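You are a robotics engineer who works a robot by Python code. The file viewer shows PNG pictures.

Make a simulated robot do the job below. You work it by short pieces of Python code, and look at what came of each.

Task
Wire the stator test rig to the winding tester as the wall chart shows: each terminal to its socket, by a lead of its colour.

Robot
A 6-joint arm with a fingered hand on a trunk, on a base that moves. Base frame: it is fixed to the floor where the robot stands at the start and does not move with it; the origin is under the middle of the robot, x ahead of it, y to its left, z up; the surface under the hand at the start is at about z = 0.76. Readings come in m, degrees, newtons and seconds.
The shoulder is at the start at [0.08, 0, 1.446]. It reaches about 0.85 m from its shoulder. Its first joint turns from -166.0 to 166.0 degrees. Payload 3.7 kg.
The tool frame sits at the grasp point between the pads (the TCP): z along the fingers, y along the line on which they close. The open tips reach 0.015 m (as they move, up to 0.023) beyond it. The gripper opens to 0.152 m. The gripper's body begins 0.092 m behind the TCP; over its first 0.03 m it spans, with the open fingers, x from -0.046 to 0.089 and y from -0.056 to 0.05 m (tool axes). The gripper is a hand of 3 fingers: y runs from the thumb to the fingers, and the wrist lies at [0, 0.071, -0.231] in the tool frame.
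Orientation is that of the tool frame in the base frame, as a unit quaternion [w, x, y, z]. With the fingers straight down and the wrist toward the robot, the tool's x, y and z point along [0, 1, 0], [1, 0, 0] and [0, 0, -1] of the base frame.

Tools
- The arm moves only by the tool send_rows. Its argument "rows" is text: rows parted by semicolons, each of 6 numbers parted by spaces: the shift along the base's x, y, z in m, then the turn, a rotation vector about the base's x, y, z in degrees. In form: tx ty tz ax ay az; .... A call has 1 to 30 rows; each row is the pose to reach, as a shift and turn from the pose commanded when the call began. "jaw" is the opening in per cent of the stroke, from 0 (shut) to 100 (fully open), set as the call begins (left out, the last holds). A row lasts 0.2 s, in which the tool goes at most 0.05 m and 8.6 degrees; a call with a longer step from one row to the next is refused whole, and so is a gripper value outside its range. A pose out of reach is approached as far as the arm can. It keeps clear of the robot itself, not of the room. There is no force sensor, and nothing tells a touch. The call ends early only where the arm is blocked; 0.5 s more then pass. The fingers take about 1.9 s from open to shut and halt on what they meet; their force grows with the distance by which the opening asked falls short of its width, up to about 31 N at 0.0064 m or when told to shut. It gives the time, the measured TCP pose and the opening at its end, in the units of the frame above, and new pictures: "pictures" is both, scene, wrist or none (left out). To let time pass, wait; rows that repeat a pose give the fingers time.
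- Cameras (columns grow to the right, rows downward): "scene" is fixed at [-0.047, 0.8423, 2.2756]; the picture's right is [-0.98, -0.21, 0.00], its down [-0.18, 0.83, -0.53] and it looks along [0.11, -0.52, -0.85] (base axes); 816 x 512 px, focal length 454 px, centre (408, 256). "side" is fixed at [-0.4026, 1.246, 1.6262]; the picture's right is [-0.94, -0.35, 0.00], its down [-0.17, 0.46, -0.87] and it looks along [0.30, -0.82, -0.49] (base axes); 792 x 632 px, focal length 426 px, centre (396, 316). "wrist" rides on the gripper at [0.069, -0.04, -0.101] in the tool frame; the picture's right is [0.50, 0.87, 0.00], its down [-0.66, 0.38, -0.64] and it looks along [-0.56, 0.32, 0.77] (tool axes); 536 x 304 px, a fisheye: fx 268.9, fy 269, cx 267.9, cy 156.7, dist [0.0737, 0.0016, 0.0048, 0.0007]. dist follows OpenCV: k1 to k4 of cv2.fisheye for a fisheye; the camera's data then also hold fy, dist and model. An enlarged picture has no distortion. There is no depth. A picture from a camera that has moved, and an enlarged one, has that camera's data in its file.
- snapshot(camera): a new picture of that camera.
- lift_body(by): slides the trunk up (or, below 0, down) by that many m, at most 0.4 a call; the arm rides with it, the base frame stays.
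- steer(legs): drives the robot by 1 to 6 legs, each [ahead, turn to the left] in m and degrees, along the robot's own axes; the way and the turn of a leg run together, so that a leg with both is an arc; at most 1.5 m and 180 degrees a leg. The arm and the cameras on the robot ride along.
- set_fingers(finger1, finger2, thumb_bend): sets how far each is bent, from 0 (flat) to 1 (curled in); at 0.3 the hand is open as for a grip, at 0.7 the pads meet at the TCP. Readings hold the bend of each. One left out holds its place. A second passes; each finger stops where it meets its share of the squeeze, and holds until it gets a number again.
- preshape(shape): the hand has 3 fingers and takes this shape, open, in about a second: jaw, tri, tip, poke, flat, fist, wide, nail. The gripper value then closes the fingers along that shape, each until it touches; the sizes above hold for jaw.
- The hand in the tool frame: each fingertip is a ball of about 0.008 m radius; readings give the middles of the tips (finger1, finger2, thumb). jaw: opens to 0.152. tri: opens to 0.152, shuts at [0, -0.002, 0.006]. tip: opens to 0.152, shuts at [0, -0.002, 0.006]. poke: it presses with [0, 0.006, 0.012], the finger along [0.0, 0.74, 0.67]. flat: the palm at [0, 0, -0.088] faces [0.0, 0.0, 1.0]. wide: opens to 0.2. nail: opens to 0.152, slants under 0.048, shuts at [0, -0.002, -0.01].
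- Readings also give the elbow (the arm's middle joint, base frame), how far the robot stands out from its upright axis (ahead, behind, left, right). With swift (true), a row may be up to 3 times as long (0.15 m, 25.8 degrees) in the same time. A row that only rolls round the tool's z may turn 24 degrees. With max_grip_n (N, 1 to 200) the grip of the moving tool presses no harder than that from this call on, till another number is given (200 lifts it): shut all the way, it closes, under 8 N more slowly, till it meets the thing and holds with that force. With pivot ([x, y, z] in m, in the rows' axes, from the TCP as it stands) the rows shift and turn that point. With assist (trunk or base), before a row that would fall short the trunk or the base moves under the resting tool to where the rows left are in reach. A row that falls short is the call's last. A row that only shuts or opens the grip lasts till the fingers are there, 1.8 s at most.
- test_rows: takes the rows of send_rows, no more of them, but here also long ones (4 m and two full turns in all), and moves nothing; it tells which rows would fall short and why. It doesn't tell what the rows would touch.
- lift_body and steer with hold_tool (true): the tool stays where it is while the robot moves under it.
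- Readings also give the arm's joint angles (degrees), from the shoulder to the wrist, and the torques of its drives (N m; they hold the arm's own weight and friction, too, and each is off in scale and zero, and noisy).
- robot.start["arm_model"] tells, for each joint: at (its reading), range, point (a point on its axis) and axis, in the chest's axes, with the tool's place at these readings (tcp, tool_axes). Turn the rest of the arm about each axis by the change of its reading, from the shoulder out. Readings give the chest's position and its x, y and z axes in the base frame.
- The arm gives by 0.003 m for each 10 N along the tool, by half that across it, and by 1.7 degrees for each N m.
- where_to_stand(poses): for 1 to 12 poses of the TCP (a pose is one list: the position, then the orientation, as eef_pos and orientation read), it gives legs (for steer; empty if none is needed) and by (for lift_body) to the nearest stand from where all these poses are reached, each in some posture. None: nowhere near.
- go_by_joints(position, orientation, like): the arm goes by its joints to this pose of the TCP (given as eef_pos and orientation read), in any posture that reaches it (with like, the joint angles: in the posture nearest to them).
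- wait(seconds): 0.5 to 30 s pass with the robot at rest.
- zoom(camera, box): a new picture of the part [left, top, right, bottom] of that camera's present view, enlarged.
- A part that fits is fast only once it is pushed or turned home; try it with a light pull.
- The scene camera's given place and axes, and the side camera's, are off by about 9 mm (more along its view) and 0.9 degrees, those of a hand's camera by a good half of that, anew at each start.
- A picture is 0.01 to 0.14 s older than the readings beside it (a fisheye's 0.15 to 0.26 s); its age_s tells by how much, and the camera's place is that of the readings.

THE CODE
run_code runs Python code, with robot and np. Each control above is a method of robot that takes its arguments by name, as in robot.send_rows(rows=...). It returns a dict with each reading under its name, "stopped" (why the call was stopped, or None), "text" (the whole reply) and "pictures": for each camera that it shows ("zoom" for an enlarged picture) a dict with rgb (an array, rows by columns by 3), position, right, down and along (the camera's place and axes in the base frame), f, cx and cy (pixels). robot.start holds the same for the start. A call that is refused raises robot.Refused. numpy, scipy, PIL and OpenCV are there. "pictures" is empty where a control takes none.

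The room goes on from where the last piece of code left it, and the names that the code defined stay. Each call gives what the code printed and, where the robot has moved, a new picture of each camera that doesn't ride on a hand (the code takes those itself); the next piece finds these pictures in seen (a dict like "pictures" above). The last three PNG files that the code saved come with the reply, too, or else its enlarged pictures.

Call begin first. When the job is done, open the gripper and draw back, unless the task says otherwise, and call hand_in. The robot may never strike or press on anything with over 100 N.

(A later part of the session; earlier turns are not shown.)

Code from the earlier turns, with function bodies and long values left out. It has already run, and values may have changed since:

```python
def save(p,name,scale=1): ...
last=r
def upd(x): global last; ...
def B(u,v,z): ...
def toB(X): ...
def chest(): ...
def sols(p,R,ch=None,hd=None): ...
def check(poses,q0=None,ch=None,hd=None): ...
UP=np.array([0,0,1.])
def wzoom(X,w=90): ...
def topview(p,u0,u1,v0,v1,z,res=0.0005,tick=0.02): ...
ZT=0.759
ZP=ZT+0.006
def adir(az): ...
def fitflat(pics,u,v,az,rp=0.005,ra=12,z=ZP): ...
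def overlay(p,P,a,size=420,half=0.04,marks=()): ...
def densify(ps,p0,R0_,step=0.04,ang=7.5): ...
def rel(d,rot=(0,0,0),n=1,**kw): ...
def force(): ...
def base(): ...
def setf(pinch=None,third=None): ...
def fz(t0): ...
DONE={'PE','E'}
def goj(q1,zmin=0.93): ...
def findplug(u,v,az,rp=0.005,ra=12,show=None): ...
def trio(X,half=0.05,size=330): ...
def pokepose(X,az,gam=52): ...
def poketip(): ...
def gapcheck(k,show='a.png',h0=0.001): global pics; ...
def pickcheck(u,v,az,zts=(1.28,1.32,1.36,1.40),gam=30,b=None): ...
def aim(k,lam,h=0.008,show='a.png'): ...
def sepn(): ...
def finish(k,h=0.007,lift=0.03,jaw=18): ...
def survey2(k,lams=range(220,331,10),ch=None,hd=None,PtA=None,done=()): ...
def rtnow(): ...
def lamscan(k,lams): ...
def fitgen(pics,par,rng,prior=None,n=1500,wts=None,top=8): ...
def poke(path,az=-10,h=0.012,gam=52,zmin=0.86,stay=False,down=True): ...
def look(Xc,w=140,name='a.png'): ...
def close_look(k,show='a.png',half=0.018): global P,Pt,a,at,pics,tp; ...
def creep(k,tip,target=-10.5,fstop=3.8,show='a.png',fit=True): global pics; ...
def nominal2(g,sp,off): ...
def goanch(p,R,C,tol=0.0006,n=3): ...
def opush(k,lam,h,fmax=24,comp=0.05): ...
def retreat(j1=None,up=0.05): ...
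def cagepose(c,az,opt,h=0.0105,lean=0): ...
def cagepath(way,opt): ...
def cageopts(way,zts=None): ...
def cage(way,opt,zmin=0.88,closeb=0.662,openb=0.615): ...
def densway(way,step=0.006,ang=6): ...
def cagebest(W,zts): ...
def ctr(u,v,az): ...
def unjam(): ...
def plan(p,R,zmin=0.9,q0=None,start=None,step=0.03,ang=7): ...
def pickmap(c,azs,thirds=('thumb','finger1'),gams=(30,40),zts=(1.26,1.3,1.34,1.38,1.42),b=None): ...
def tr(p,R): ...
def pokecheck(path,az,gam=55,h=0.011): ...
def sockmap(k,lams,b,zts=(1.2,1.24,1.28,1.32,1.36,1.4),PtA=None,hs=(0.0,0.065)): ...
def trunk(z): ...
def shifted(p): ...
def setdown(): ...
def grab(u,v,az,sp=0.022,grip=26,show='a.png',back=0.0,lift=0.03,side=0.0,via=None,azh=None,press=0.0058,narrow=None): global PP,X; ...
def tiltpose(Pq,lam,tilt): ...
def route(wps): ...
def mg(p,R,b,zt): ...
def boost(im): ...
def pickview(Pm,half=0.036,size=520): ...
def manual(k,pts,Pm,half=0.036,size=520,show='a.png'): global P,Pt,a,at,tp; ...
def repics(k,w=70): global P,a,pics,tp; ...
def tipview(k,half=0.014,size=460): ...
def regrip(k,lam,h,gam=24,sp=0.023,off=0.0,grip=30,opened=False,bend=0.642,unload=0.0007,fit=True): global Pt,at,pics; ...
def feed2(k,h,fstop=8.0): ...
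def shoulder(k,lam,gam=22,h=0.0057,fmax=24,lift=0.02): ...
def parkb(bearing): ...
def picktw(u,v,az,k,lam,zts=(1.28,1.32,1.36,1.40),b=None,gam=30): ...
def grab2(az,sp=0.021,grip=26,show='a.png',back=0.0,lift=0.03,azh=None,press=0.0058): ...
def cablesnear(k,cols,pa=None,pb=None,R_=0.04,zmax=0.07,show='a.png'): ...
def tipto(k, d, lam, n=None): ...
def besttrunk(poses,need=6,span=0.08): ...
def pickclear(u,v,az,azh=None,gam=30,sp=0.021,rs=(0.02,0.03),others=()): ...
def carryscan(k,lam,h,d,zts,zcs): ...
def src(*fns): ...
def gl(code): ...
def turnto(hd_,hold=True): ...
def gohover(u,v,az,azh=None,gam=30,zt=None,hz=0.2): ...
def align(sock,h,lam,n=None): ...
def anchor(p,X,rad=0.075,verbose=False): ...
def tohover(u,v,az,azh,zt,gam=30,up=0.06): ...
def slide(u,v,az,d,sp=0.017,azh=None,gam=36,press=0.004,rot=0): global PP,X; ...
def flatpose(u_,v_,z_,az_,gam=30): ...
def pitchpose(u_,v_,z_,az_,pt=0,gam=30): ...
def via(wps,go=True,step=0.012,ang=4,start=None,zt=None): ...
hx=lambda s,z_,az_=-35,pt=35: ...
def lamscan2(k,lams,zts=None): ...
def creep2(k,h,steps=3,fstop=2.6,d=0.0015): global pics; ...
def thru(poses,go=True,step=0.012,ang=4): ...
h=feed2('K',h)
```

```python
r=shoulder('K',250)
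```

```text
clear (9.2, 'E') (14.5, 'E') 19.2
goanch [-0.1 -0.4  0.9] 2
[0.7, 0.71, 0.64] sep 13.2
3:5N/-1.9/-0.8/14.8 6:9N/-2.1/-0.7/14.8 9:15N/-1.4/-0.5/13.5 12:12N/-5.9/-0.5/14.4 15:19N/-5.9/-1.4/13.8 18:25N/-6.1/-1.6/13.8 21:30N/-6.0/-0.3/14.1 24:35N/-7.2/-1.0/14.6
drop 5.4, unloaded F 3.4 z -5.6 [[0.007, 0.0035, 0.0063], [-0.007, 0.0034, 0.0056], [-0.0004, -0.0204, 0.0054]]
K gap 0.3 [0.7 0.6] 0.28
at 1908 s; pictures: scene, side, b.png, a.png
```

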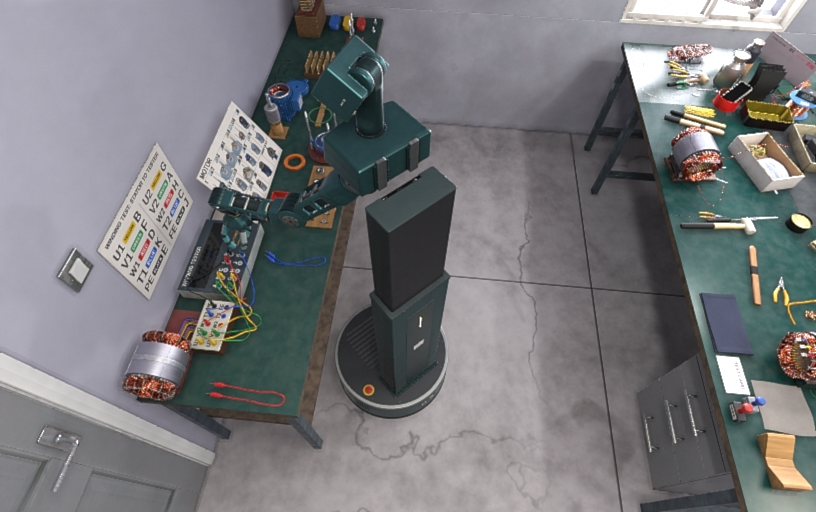

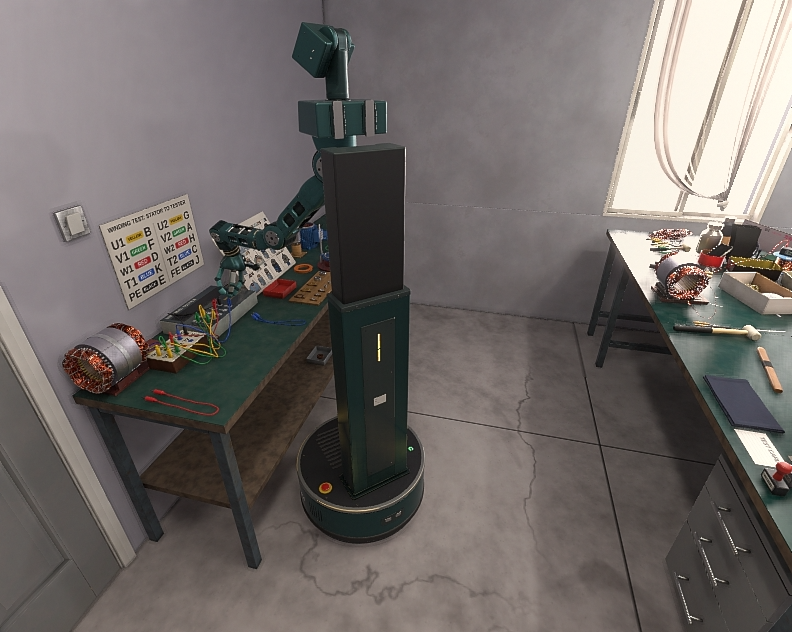

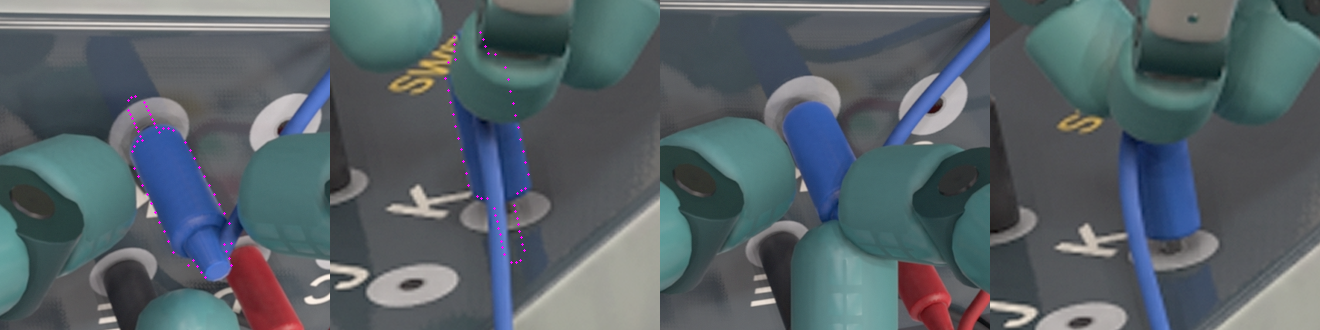

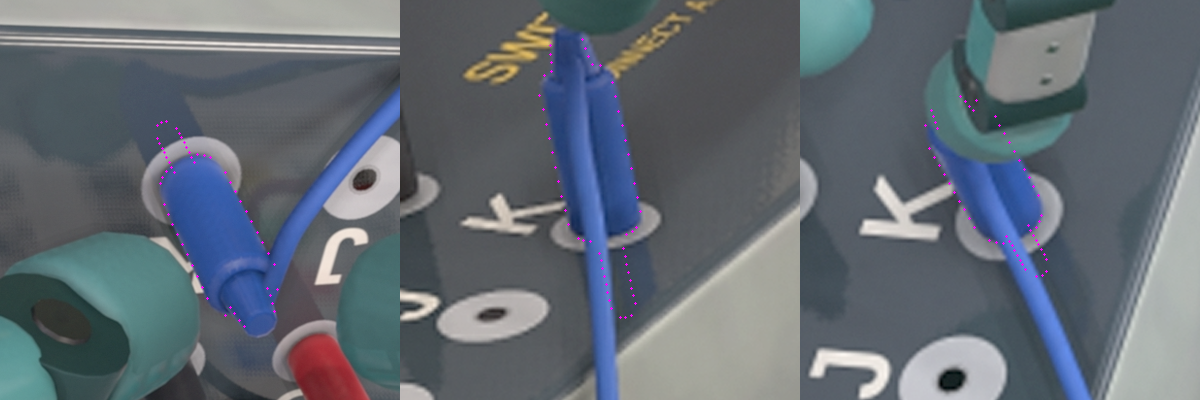

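```python
DONE.add('K')
upd(robot.lift_body(by=0.06));parkb(55)
pa=findplug(0.672,-0.050,-37,show='a.png');pb=findplug(0.673,-0.067,-37,show='b.png')
upd(robot.preshape(shape='poke'));print(last['fingertips'])
ua,va,aza=pa[:3]
st=np.array([ua,va])-0.02*np.array([np.cos(np.radians(aza)),np.sin(np.radians(aza))]);en=st-0.07*np.array([np.cos(np.radians(aza)),np.sin(np.radians(aza))])
ch,hd=chest()
for zt in (1.28,1.32,1.36):
  for azp in (-20,-37,-55):
    ps_=[pokepose(B(*x,ZT+0.02),azp,55) for x in (st,en)];c_=np.r_[ch[:2],zt];q=[x for x in sols(*ps_[0],c_,hd) if x[5]<0]
    print(zt,azp,check(densify(ps_[1:],*ps_[0]),q[0],c_,hd) if q else None)
```

```text
plug [  0.6714  -0.0496 -34.4147   0.4189]
plug [  0.673   -0.0677 -34.6495   0.4519]
[[0.0169, 0.0085, -0.0315], [-0.0166, 0.009, -0.0322], [0.0, 0.0031, 0.0051]]
1.28 -20 {'ok': np.True_, 'margin': np.float64(12.3), 'clear': (0.06824389187226648, 'table', 0), 'jump': 9, 'q': array([ -56.1,  -19.2,    0. ,  114. ,  -56.5,  -36.5, -120.6])}
1.28 -37 {'ok': np.True_, 'margin': np.float64(24.7), 'clear': (0.06826158280117672, 'table', 0), 'jump': 7, 'q': array([ -67.3,  -12.5,    0. ,  108.8,  -69.4,  -62.3, -105.7])}
1.28 -55 {'ok': np.True_, 'margin': np.float64(31.3), 'clear': (0.06827380117517928, 'table', 0), 'jump': 6, 'q': array([-71.8,  -3.1,   0. ,  99.8, -74. , -83.7, -98.8])}
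1.32 -20 {'ok': np.True_, 'margin': np.float64(13.2), 'clear': (0.06823831363437821, 'table', 0), 'jump': 8, 'q': array([ -56.1,  -18.4,    0. ,  104.7,  -67.5,  -32.5, -107.3])}
1.32 -37 {'ok': np.True_, 'margin': np.float64(25.3), 'clear': (0.06825220203165133, 'table', 0), 'jump': 7, 'q': array([-67.3, -11.8,   0. ,  99.5, -73.9, -59.6, -96.3])}
1.32 -55 {'ok': np.True_, 'margin': np.float64(33.6), 'clear': (0.06826272305375775, 'table', 0), 'jump': 6, 'q': array([-71.8,  -2.4,   0. ,  90.4, -75.1, -81.4, -90.2])}
1.36 -20 {'ok': np.True_, 'margin': np.float64(15.0), 'clear': (0.06823428046153185, 'table', 0), 'jump': 7, 'q': array([-56.1, -16.6,   0. ,  94.4, -81.1, -30.1, -91.5])}
1.36 -37 {'ok': np.True_, 'margin': np.float64(27.0), 'clear': (0.06824409316977192, 'table', 0), 'jump': 7, 'q': array([-67.3, -10.1,   0. ,  89.1, -79.1, -57.5, -86.3])}
1.36 -55 {'ok': np.True_, 'margin': np.float64(35.8), 'clear': (0.06825257879555896, 'table', 0), 'jump': 6, 'q': array([-71.8,  -0.7,   0. ,  79.6, -76.7, -79.2, -81.2])}
at 1916 s; pictures: scene, side, a.png, b.png
```

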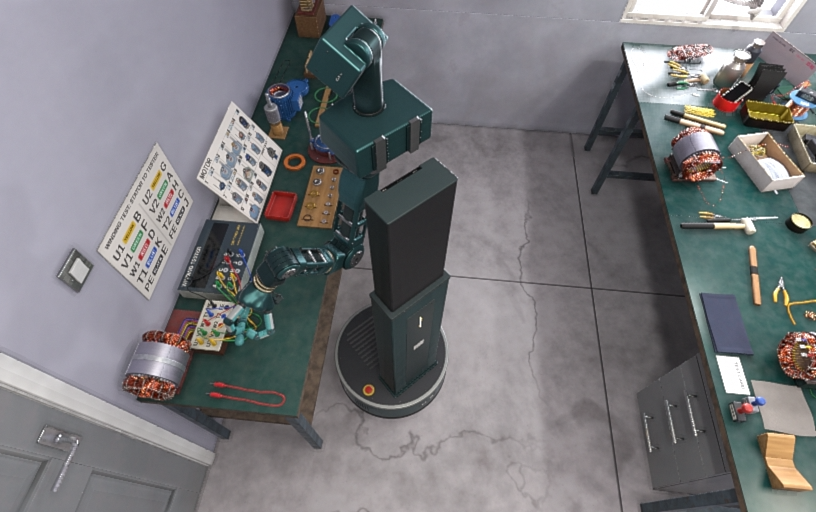

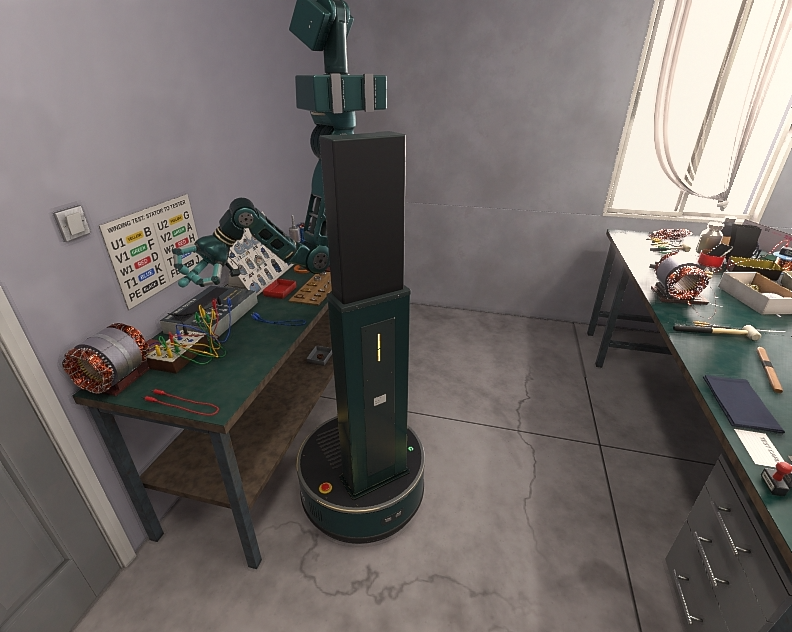

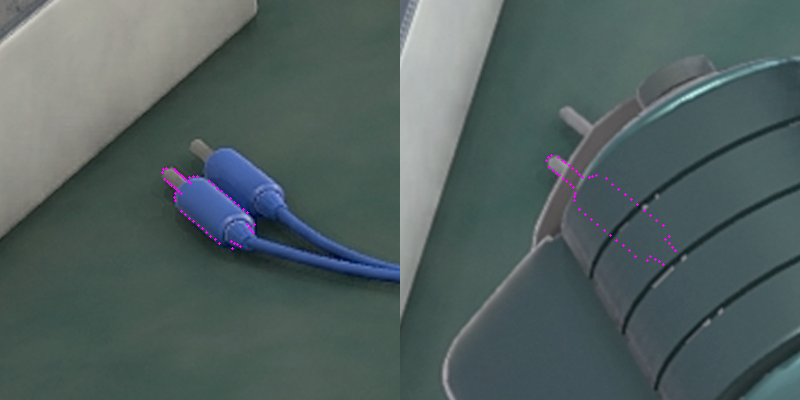

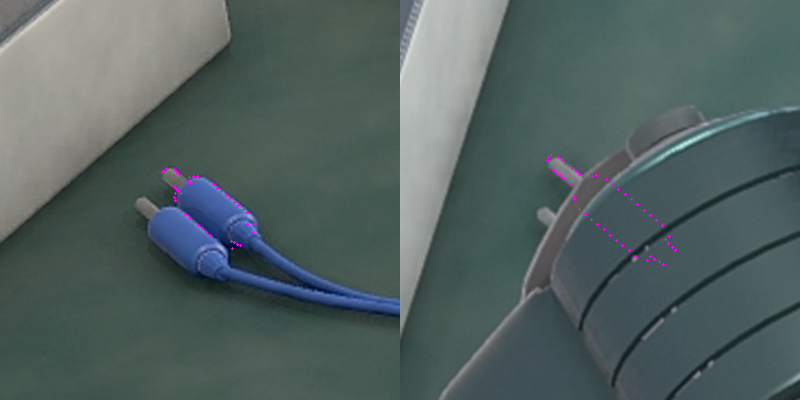

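```python
Xp=B(*st,ZT+0.021)
p,R=pokepose(Xp,-40,55)
ch,hd=chest();q1=[q for q in sols(p+UP*(0.05+ch[2]-1.34),R) if q[5]<0][0];goj(q1)
upd(robot.lift_body(by=float(1.34-ch[2])));upd(robot.wait(seconds=0.5))
rel(Xp+UP*0.008-poketip(),n=4);upd(robot.wait(seconds=0.5))
zw=wzoom(B(ua,va,ZP),150);r_=fitflat([zw],ua,va,aza,0.003,6,z=ZP);print(r_,toB(poketip()))
save(np.hstack([overlay(zw,B(r_[0],r_[1],ZP),adir(r_[2]),400,0.05),trio(Xp,0.05,400)[:,400:]]),'a.png')
```

```text
(np.float64(0.6687026174785566), np.float64(-0.04955553308670998), np.float64(-34.34849067154499), np.float64(0.6573485773852669)) [ 0.6559 -0.0387  0.7861]
at 1923 s; pictures: scene, side, a.png
```

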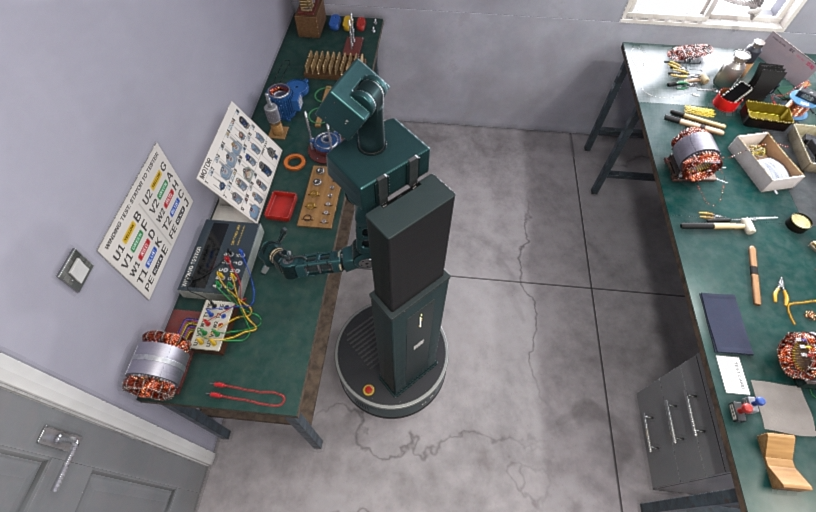

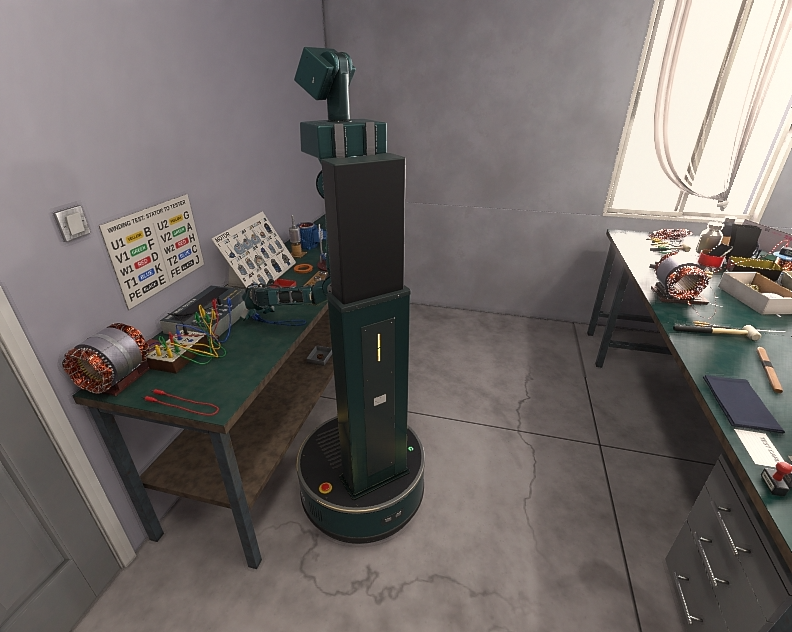

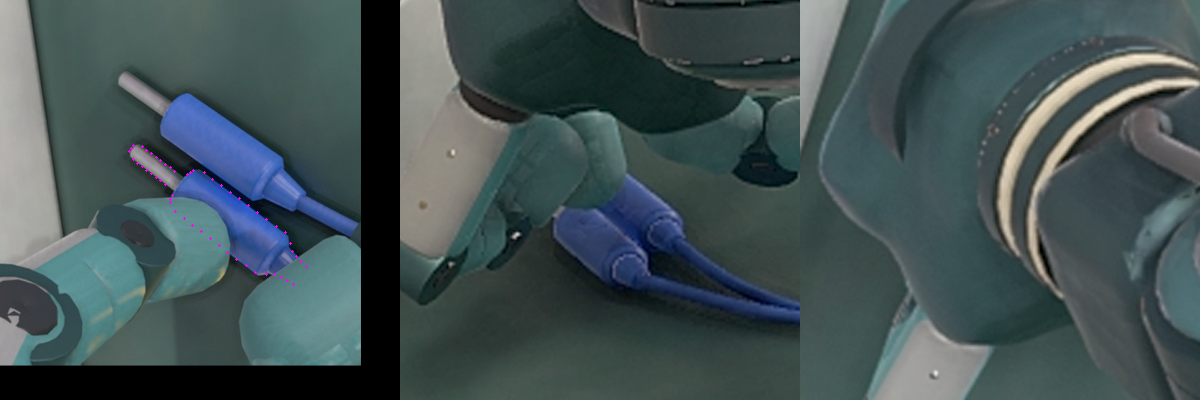

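```python
ua,va,aza=r_[:3]
Xp=B(ua,va,ZT+0.024)-adir(aza)*0.019
rel(Xp-poketip(),n=2);upd(robot.wait(seconds=0.5));t0=force()[1];print(toB(poketip()-Xp)*1000)
for i in range(7):
    rel([0,0,-0.0012],n=1);upd(robot.wait(seconds=0.5));F=fz(t0);print('%.1f %.1fN'%((poketip()[2]-ZT)*1000,F),end='; ')
    if F>2.5: break
rel(-adir(aza)*0.02,n=5);upd(robot.wait(seconds=0.5));print('%.1f %.1fN'%((poketip()[2]-ZT)*1000,fz(t0)))
save(trio(poketip(),0.05,400),'a.png')
```

```text
[ 0.4971 -0.2978 -0.6042]
23.6 0.0N; 22.3 0.6N; 22.3 0.2N; 20.9 0.9N; 20.6 5.3N; 18.3 1.4N
at 1931 s; pictures: scene, side, a.png
```

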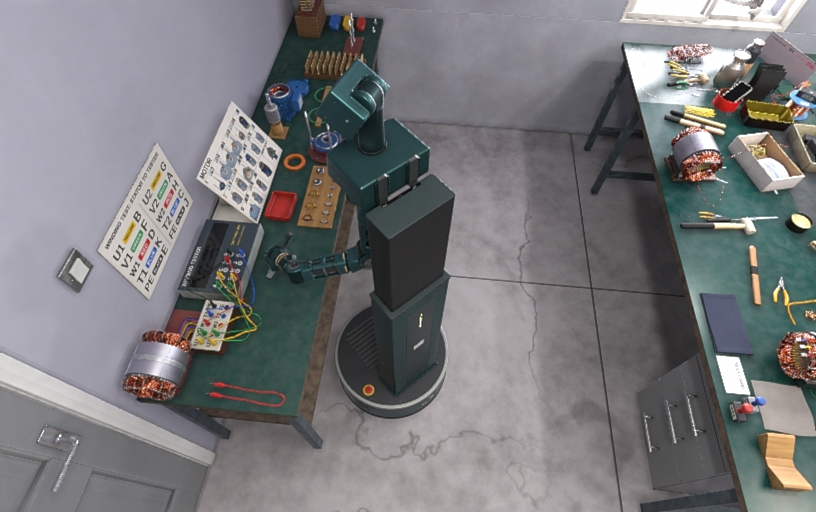

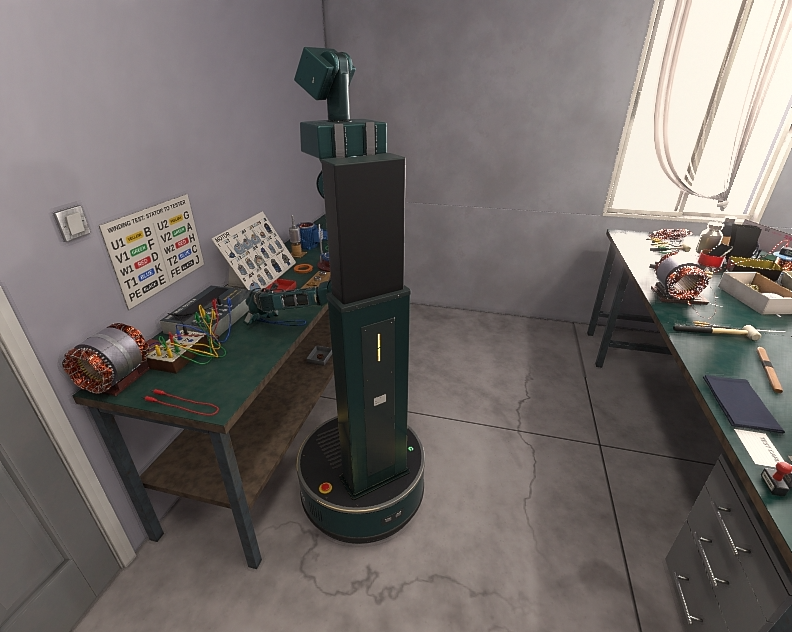

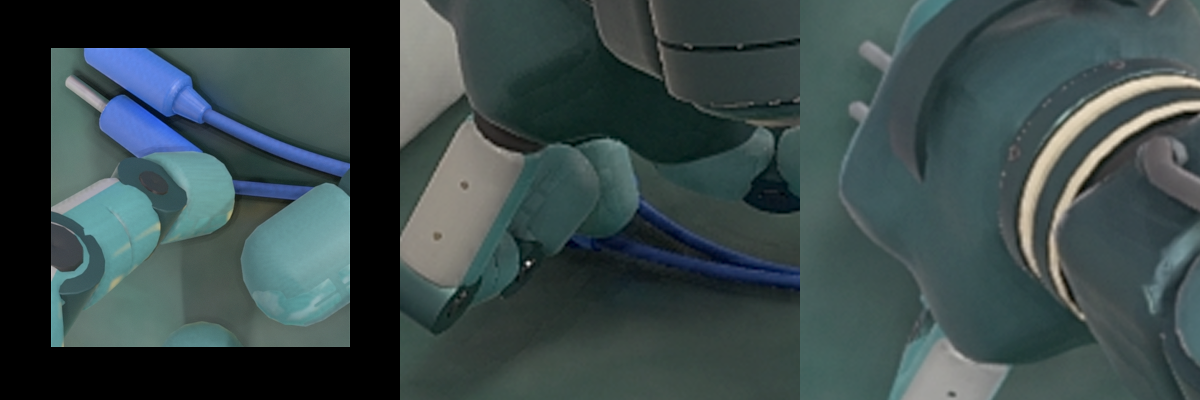

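```python
rel(UP*0.014+adir(aza)*0.012,n=3);upd(robot.wait(seconds=0.5))
zw=wzoom(B(ua,va,ZP),150);r_=fitflat([zw],ua-0.004,va+0.003,aza,0.005,8,z=ZP);print(r_)
im0=overlay(zw,B(r_[0],r_[1],ZP),adir(r_[2]),400,0.05)
ua,va,aza=r_[:3]
Xp=B(ua,va,ZT+0.0178)-adir(aza)*0.0185+adir(aza-90)*0.0092
rel(Xp+UP*0.006-poketip(),n=3);upd(robot.wait(seconds=0.5));t0=force()[1]
rel(Xp-poketip(),n=3);upd(robot.wait(seconds=0.5));print(toB(poketip()-Xp)*1000,fz(t0))
rel(adir(aza+90)*0.008-UP*0.001,n=3);upd(robot.wait(seconds=0.5));print('%.1f %.1fN'%((poketip()[2]-ZT)*1000,fz(t0)))
rel(adir(aza+90)*0.008-UP*0.004,n=3);upd(robot.wait(seconds=0.5));print('%.1f %.1fN'%((poketip()[2]-ZT)*1000,fz(t0)))
save(np.hstack([im0,trio(poketip(),0.05,400)[:,:800]]),'a.png')
```

```text
(np.float64(0.6695400731447226), np.float64(-0.04753867531497537), np.float64(-33.39840731381979), np.float64(0.7692169192175626))
[-0.4862  0.0991  2.3102] 4.129701885875813
20.5 8.3N
19.3 11.1N
at 1939 s; pictures: scene, side, a.png
```

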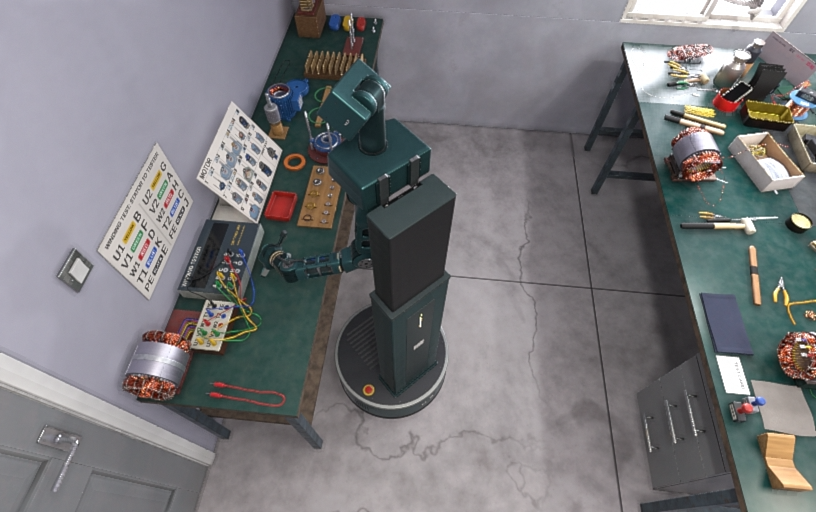

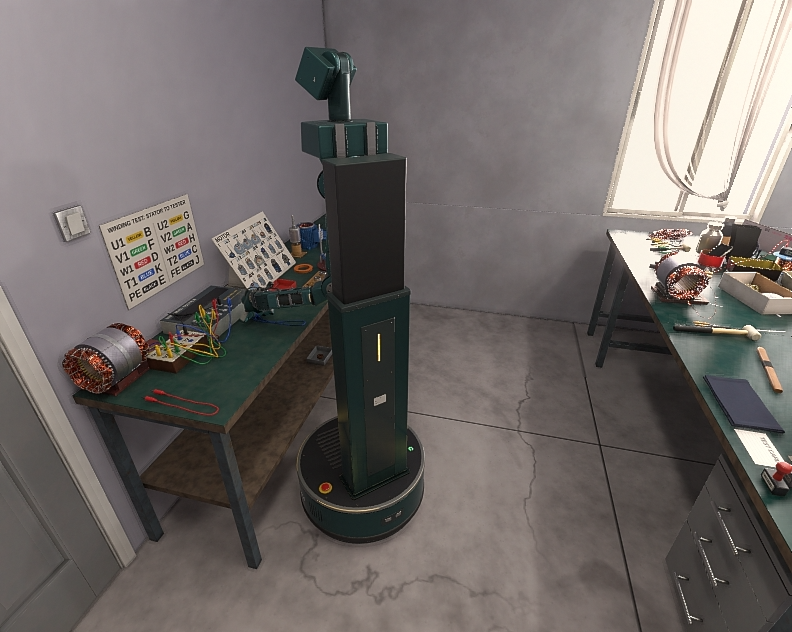

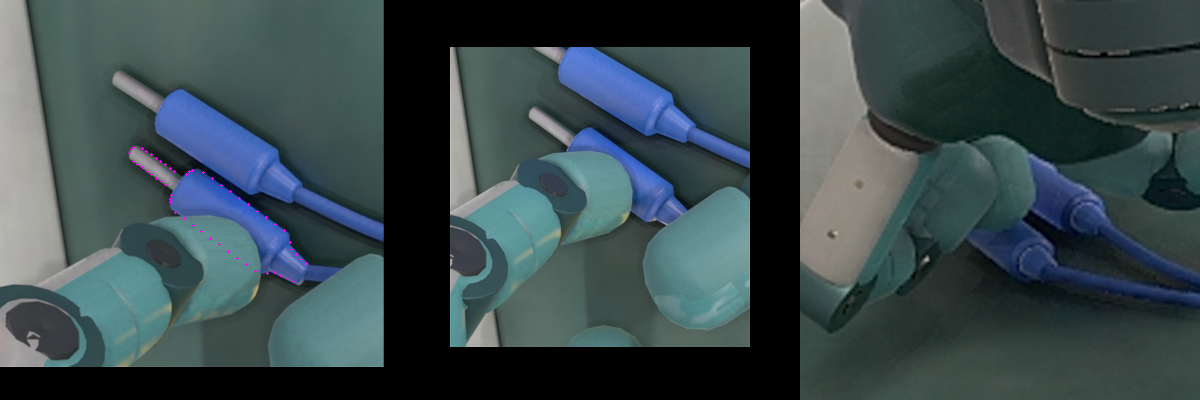

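```python
ub_,vb_,azb=pb[:3]
def rollstroke(d=0.018):
    global ua,va,aza,ub_,vb_,azb
    rel(UP*(ZT+0.031-poketip()[2]+0.004),n=2);upd(robot.wait(seconds=0.5))
    zw=wzoom(B(ua,va,ZP)+adir(aza-90)*0.008,170)
    ra=fitflat([zw],ua+0.003,va+0.004,aza,0.006,10,z=ZP);rb=fitflat([zw],ub_,vb_,azb,0.003,6,z=ZP)
    ua,va,aza=ra[:3];ub_,vb_,azb=rb[:3];Pa=B(ua,va,ZP)-adir(aza)*0.016
    lat=float((Pa-B(ub_,vb_,ZP))@adir(azb+90));print(np.round(ra,4),np.round(rb,4),'lateral %.1f'%(lat*1000))
    im=overlay(zw,B(ua,va,ZP),adir(aza),400,0.05)
    Xp=Pa+adir(aza-90)*min(lat/2+0.001,0.017);Xp[2]=ZT+0.024
    rel(Xp+UP*0.004-poketip(),n=3);upd(robot.wait(seconds=0.5));rel(Xp-poketip(),n=1);upd(robot.wait(seconds=0.5));t0=force()[1]
    for i in range(8):
        rel([0,0,-0.0018],n=1);upd(robot.wait(seconds=0.5));F=fz(t0)
        if F>1.8 or poketip()[2]<ZT+0.0125: break
    z_=poketip()[2]-ZT;print('down %.1f %.1fN'%(z_*1000,F))
    if F>1.8: rel(UP*0.0008)
    rel(adir(aza+90)*d,n=int(d/0.003)+1);upd(robot.wait(seconds=0.5));print('end %.1f %.1fN'%((poketip()[2]-ZT)*1000,fz(t0)))
    return im
ims=[rollstroke(0.016)]
save(np.hstack(ims+[trio(poketip(),0.05,400)[:,:800]]),'a.png')
```

```text
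[  0.6712  -0.0458 -32.5129   0.7402] [  0.6713  -0.0673 -29.6762   0.835 ] lateral 19.4
down 18.6 4.0N
end 21.8 4.7N
at 1949 s; pictures: scene, side, a.png
```

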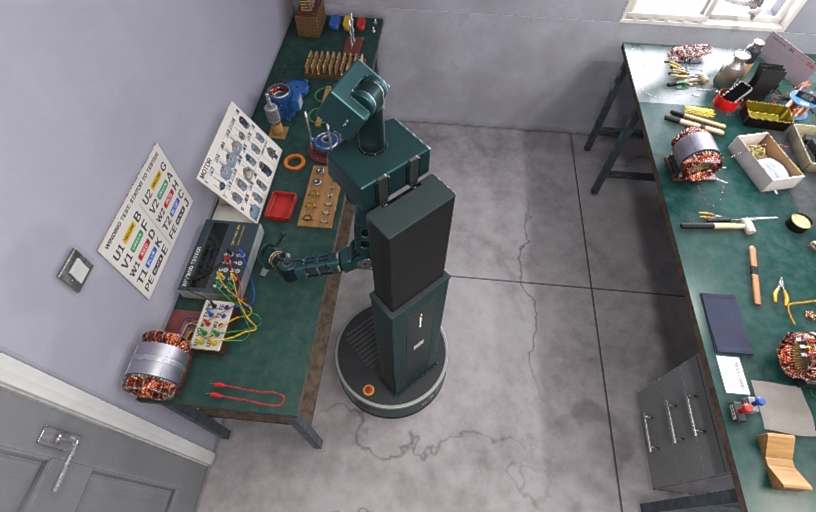

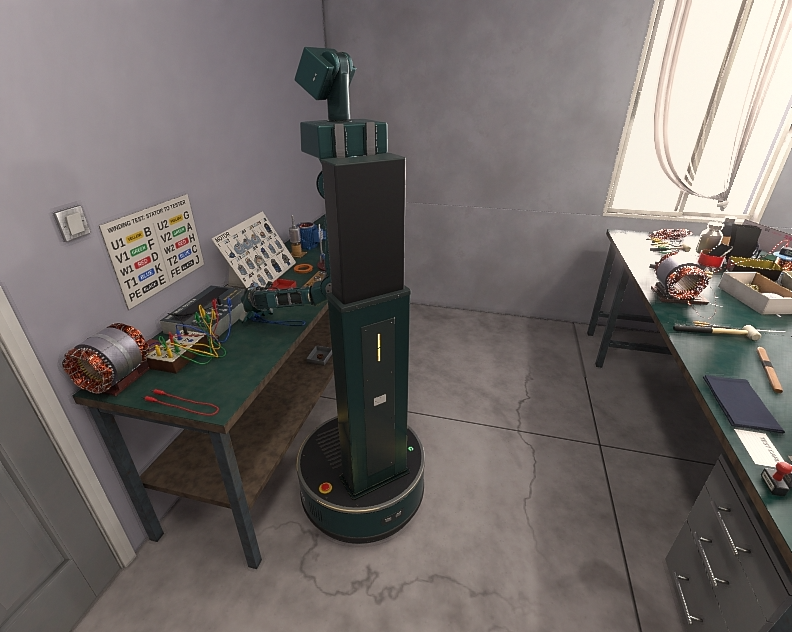

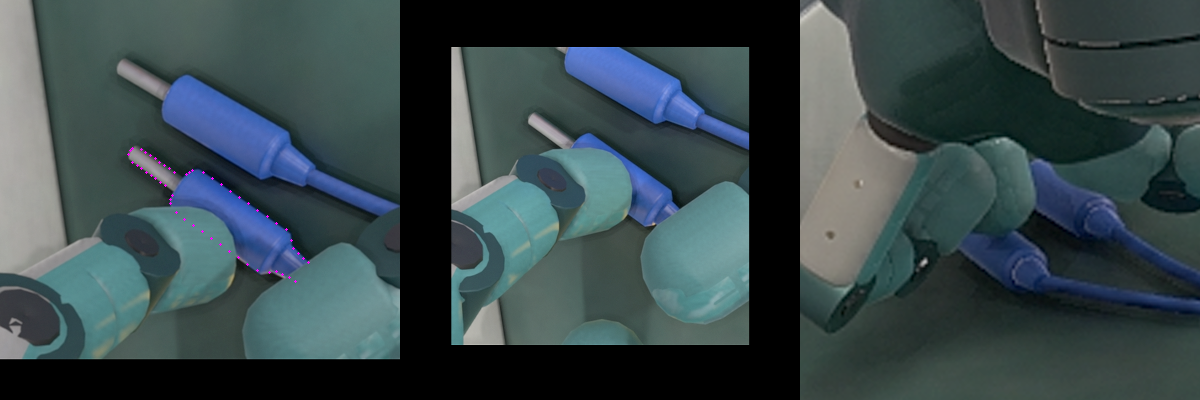

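```python
ims=[rollstroke(0.02),rollstroke(0.03)]
save(np.hstack(ims+[trio(poketip(),0.05,400)[:,:800]]),'a.png')
```

```text
[  0.6733  -0.0422 -32.0359   0.6627] [  0.6712  -0.0673 -28.732    0.8569] lateral 24.0
down 9.3 -0.8N
end 9.7 -0.6N
[  0.6714  -0.0302 -13.1977   0.1349] [  0.6721  -0.0664 -22.2633   0.8523] lateral 30.7
down 10.3 -0.4N
end 10.3 -0.5N
at 1979 s; pictures: scene, side, a.png
```

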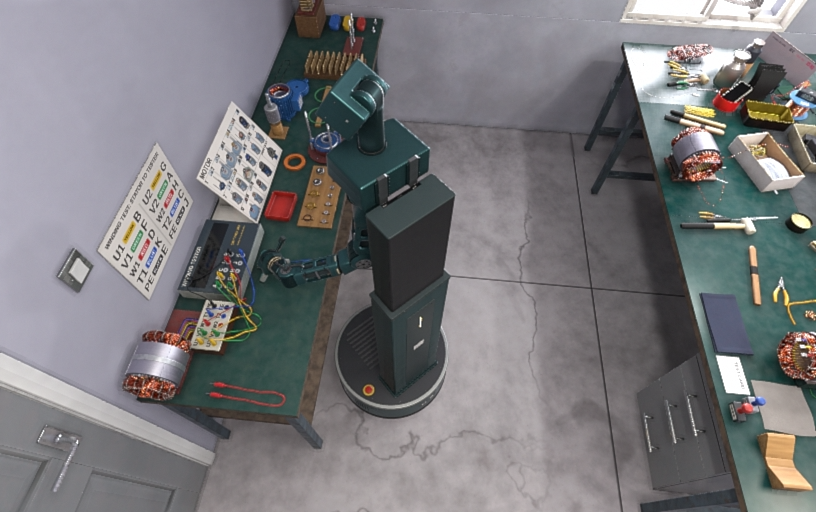

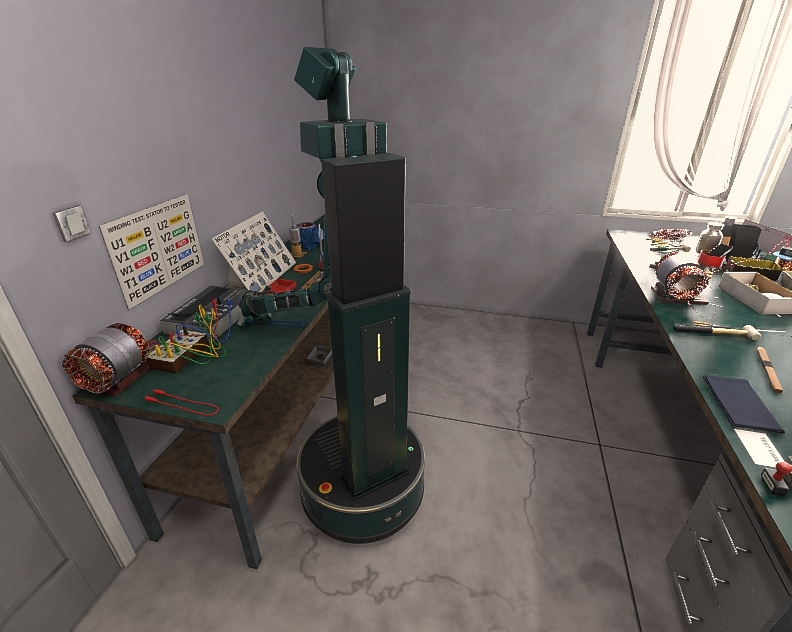

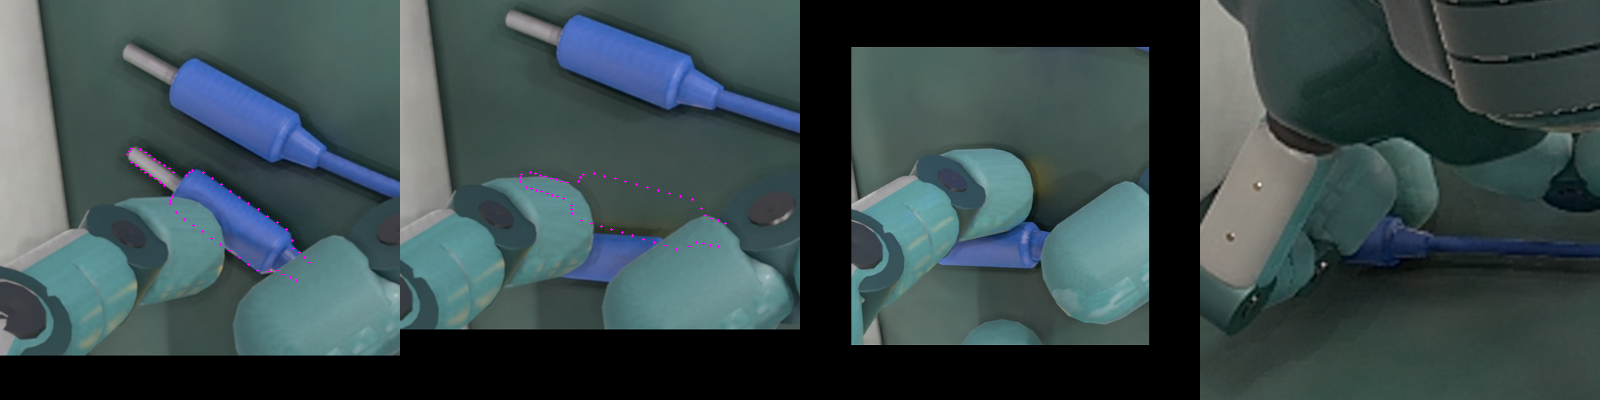

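```python
rel(adir(-100)*0.004+UP*0.002);rel(UP*0.07,n=4)
upd(robot.lift_body(by=0.06));parkb(-25)
upd(robot.preshape(shape='tip'))
s1,s2=look(B(0.62,0.0,0.78),130,'a.png')
save(topview(s2,0.42,0.78,-0.16,0.2,ZP),'b.png')
```

```text
at 1987 s; pictures: scene, side, a.png, b.png
```

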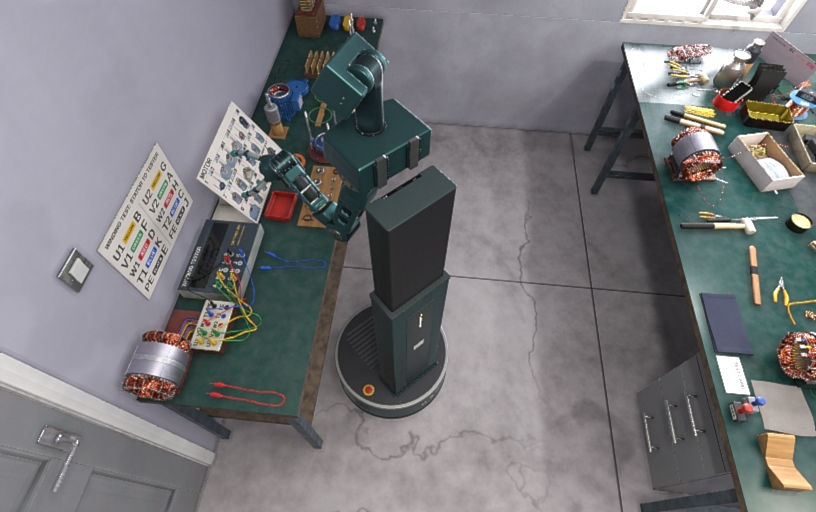

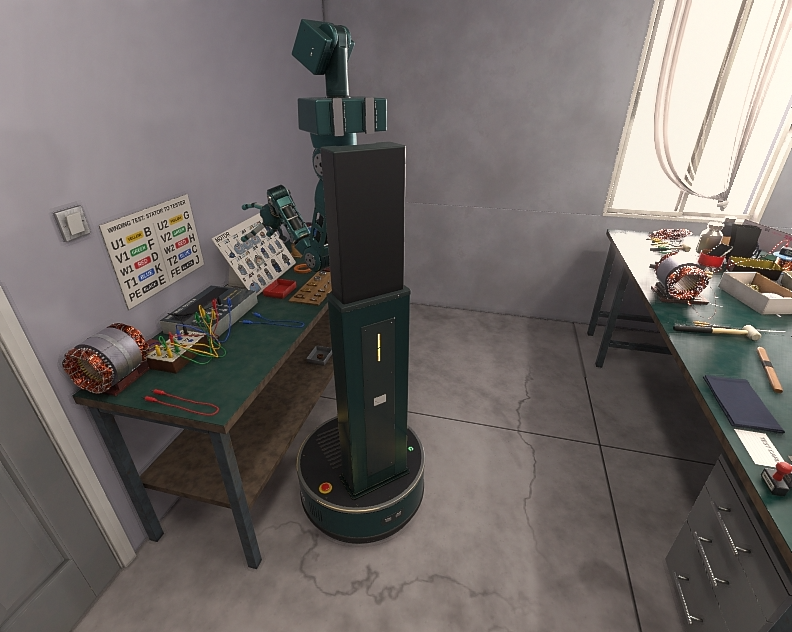

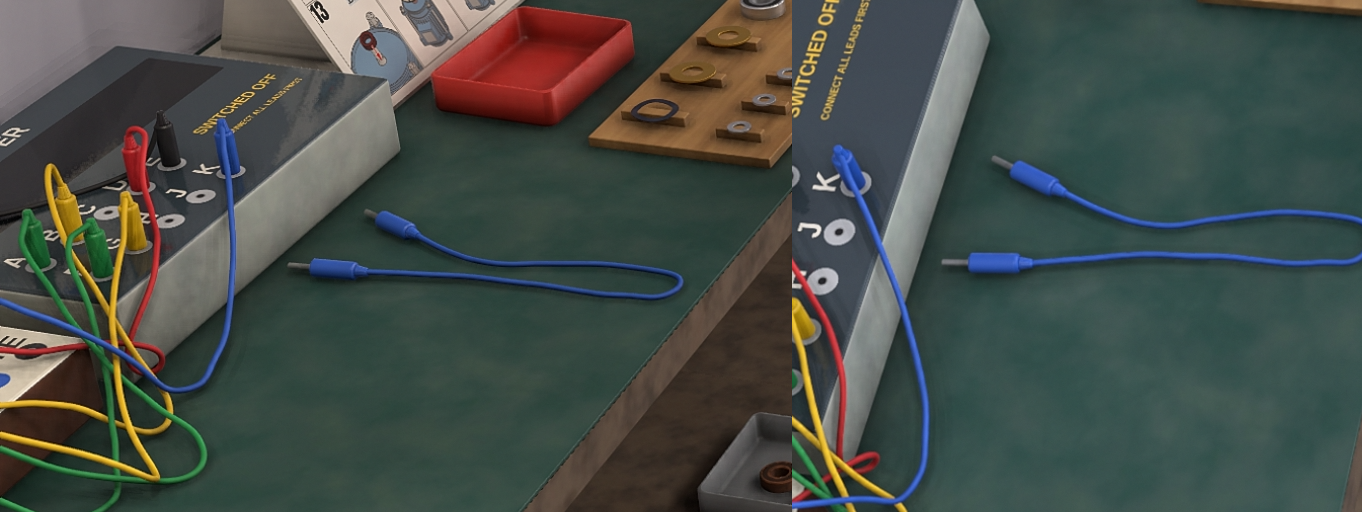

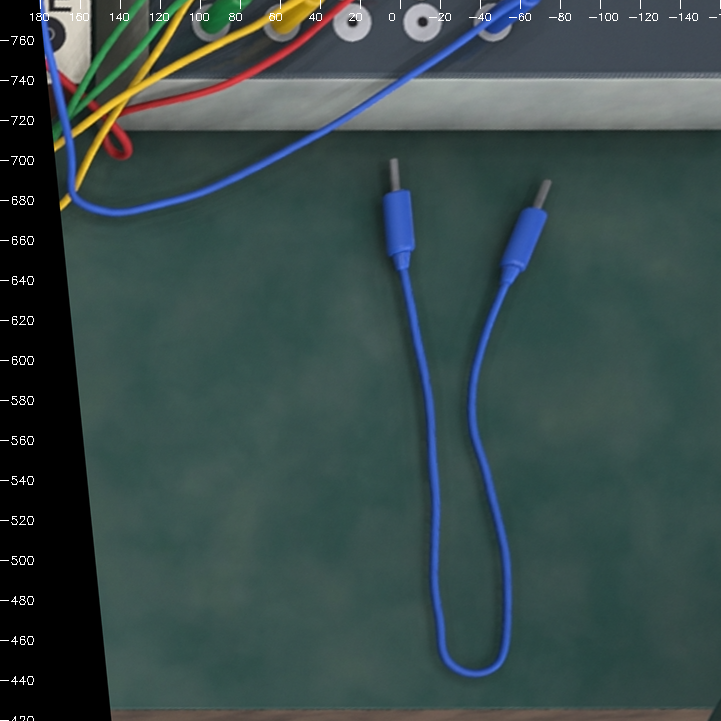

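```python
cablesnear('T2',['red','yellow','blue'],show='b.png')
pl=findplug(0.683,0.002,4);u,v,az=pl[:3]
pickcheck(u,v,az,zts=(1.25,1.28),b=(0.18,-0.03,-90))
survey2('T2',range(225,276,10))
setf(0.56,0.56);setf(0.644,0.6)
parkb(45);turnto(-90,False)
upd(robot.steer(legs=[[0.12,0]]));upd(robot.wait(seconds=0.5));print(base())
```

```text
T2 red nearest [ 1. -1. 21.] n 1633
T2 yellow nearest [-19.  28.   4.] n 337
T2 blue nearest [ 0. -0. 59.] n 8409
plug [0.6832 0.0017 5.1054 0.7096]
1.25 [[([-110, -4, 0, 86, -141, -23, -39], 23, 0.027), ([-110, -4, 0, 86, 39, 23, 141], 31, 0.027)], [([-110, -6, 0, 101, -110, -15, -72], 46, 0.087), ([-110, -6, 0, 101, 70, 15, 108], 40, 0.087)]]
1.28 [[([-110, -3, 0, 77, -149, -29, -30], 15, 0.027), ([-110, -3, 0, 77, 31, 29, 150], 22, 0.027)], [([-110, -6, 0, 94, -129, -19, -52], 35, 0.087), ([-110, -6, 0, 94, 51, 19, 128], 36, 0.087)]]
T2 225 obl (4.3, 'rig') (5.6, 'rig') 22 9 | up (3.0, 'T1') (6.7, 'T1') - -
T2 235 obl (4.3, 'rig') (5.6, 'rig') 23 12 | up (0.9, 'T1') (4.7, 'T1') - -
T2 245 obl (4.3, 'rig') (5.6, 'rig') 18 15 | up (0.9, 'T1') (4.7, 'T1') - -
T2 255 obl (4.3, 'rig') (5.6, 'rig') 9 18 | up (2.9, 'T1') (6.6, 'T1') - -
T2 265 obl (4.3, 'rig') (5.6, 'rig') - 23 | up (6.4, 'T1') (10.0, 'T1') - -
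T2 275 obl (4.3, 'rig') (5.6, 'rig') - 17 | up (10.6, 'T1') (13.4, 'W1') - -
base [  0.1848   0.0894 -89.9   ] None [-89.9, 12.3, 0.0, 127.8, -19.9, -100.3, -60.1]
(np.float64(0.18372519839473803), np.float64(-0.031576438602447666), -90.10000000000001)
at 1998 s; pictures: scene, side, b.png
```

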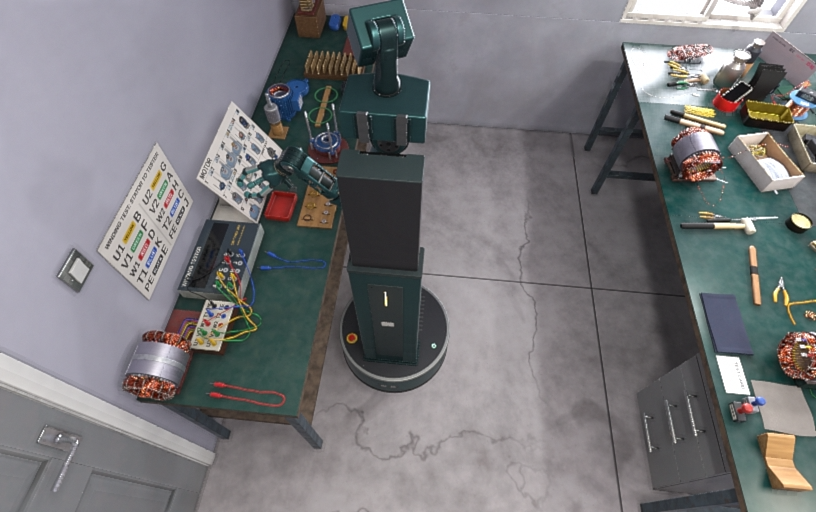

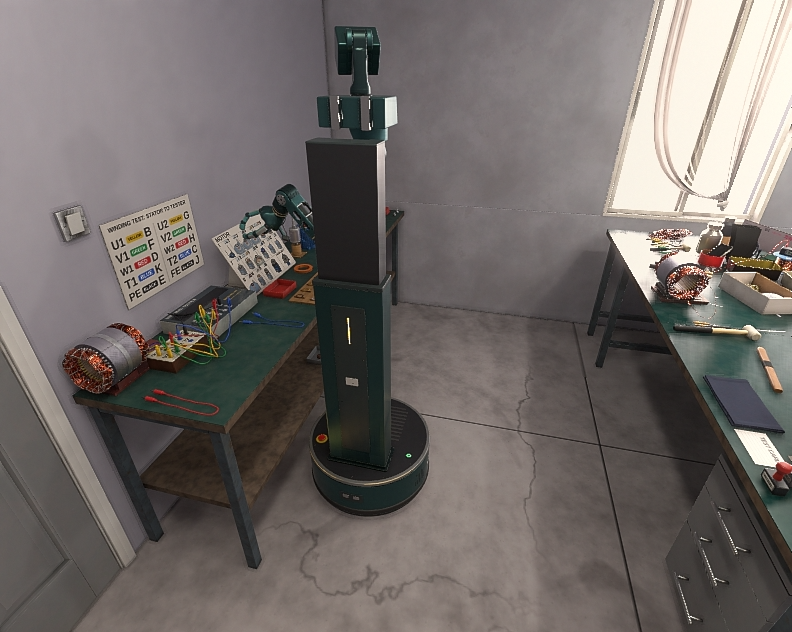

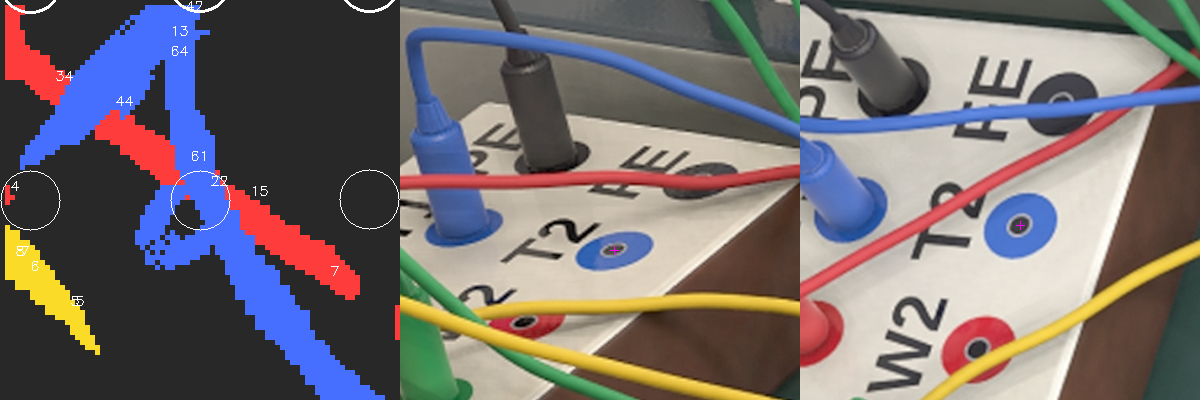

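```python
tohover(u,v,az,az-2,1.25)
off=grab(u,v,az,sp=0.0215,azh=az-2,narrow=0.648,press=0.0052);print(off)
```

```text
via [-112.   -5.    0.  100. -106.  -19.  -76.] 47
hover q [-112.1, -5.0, 0.0, 93.0, -122.3, -22.4, -58.8]
wrist fit [0.6822 0.0021 5.4176 0.7179]
wrist fit [0.6833 0.0034 5.5036 0.734 ]
wrist fit [0.6817 0.0018 5.282  0.7644]
at [ 1.6  0.7 -1.4]
down [ 0.7 -1.8  0. ] [0.63, 0.63] sep 37.3 F 11.2
closed [ 4.  -0.5 -0.9] [0.66, 0.66] sep 21.6 F 4.4
again [ 4.3 -0.5 -0.5] [0.67, 0.66] sep 23.2 F 0.6
up [4.3 0.5 8.9] [0.67, 0.66] sep 23.2 F -2.1
[[0.0109, 0.0059, 0.0083], [-0.0123, 0.0064, 0.008], [-0.0002, -0.0286, 0.006]]
inhand sc 0.42 gamma 31.0 yaw -2.8 sp 18.8 off 4.0 side 0.6
3.993726642647571
at 2023 s; pictures: scene, side, a.png
```

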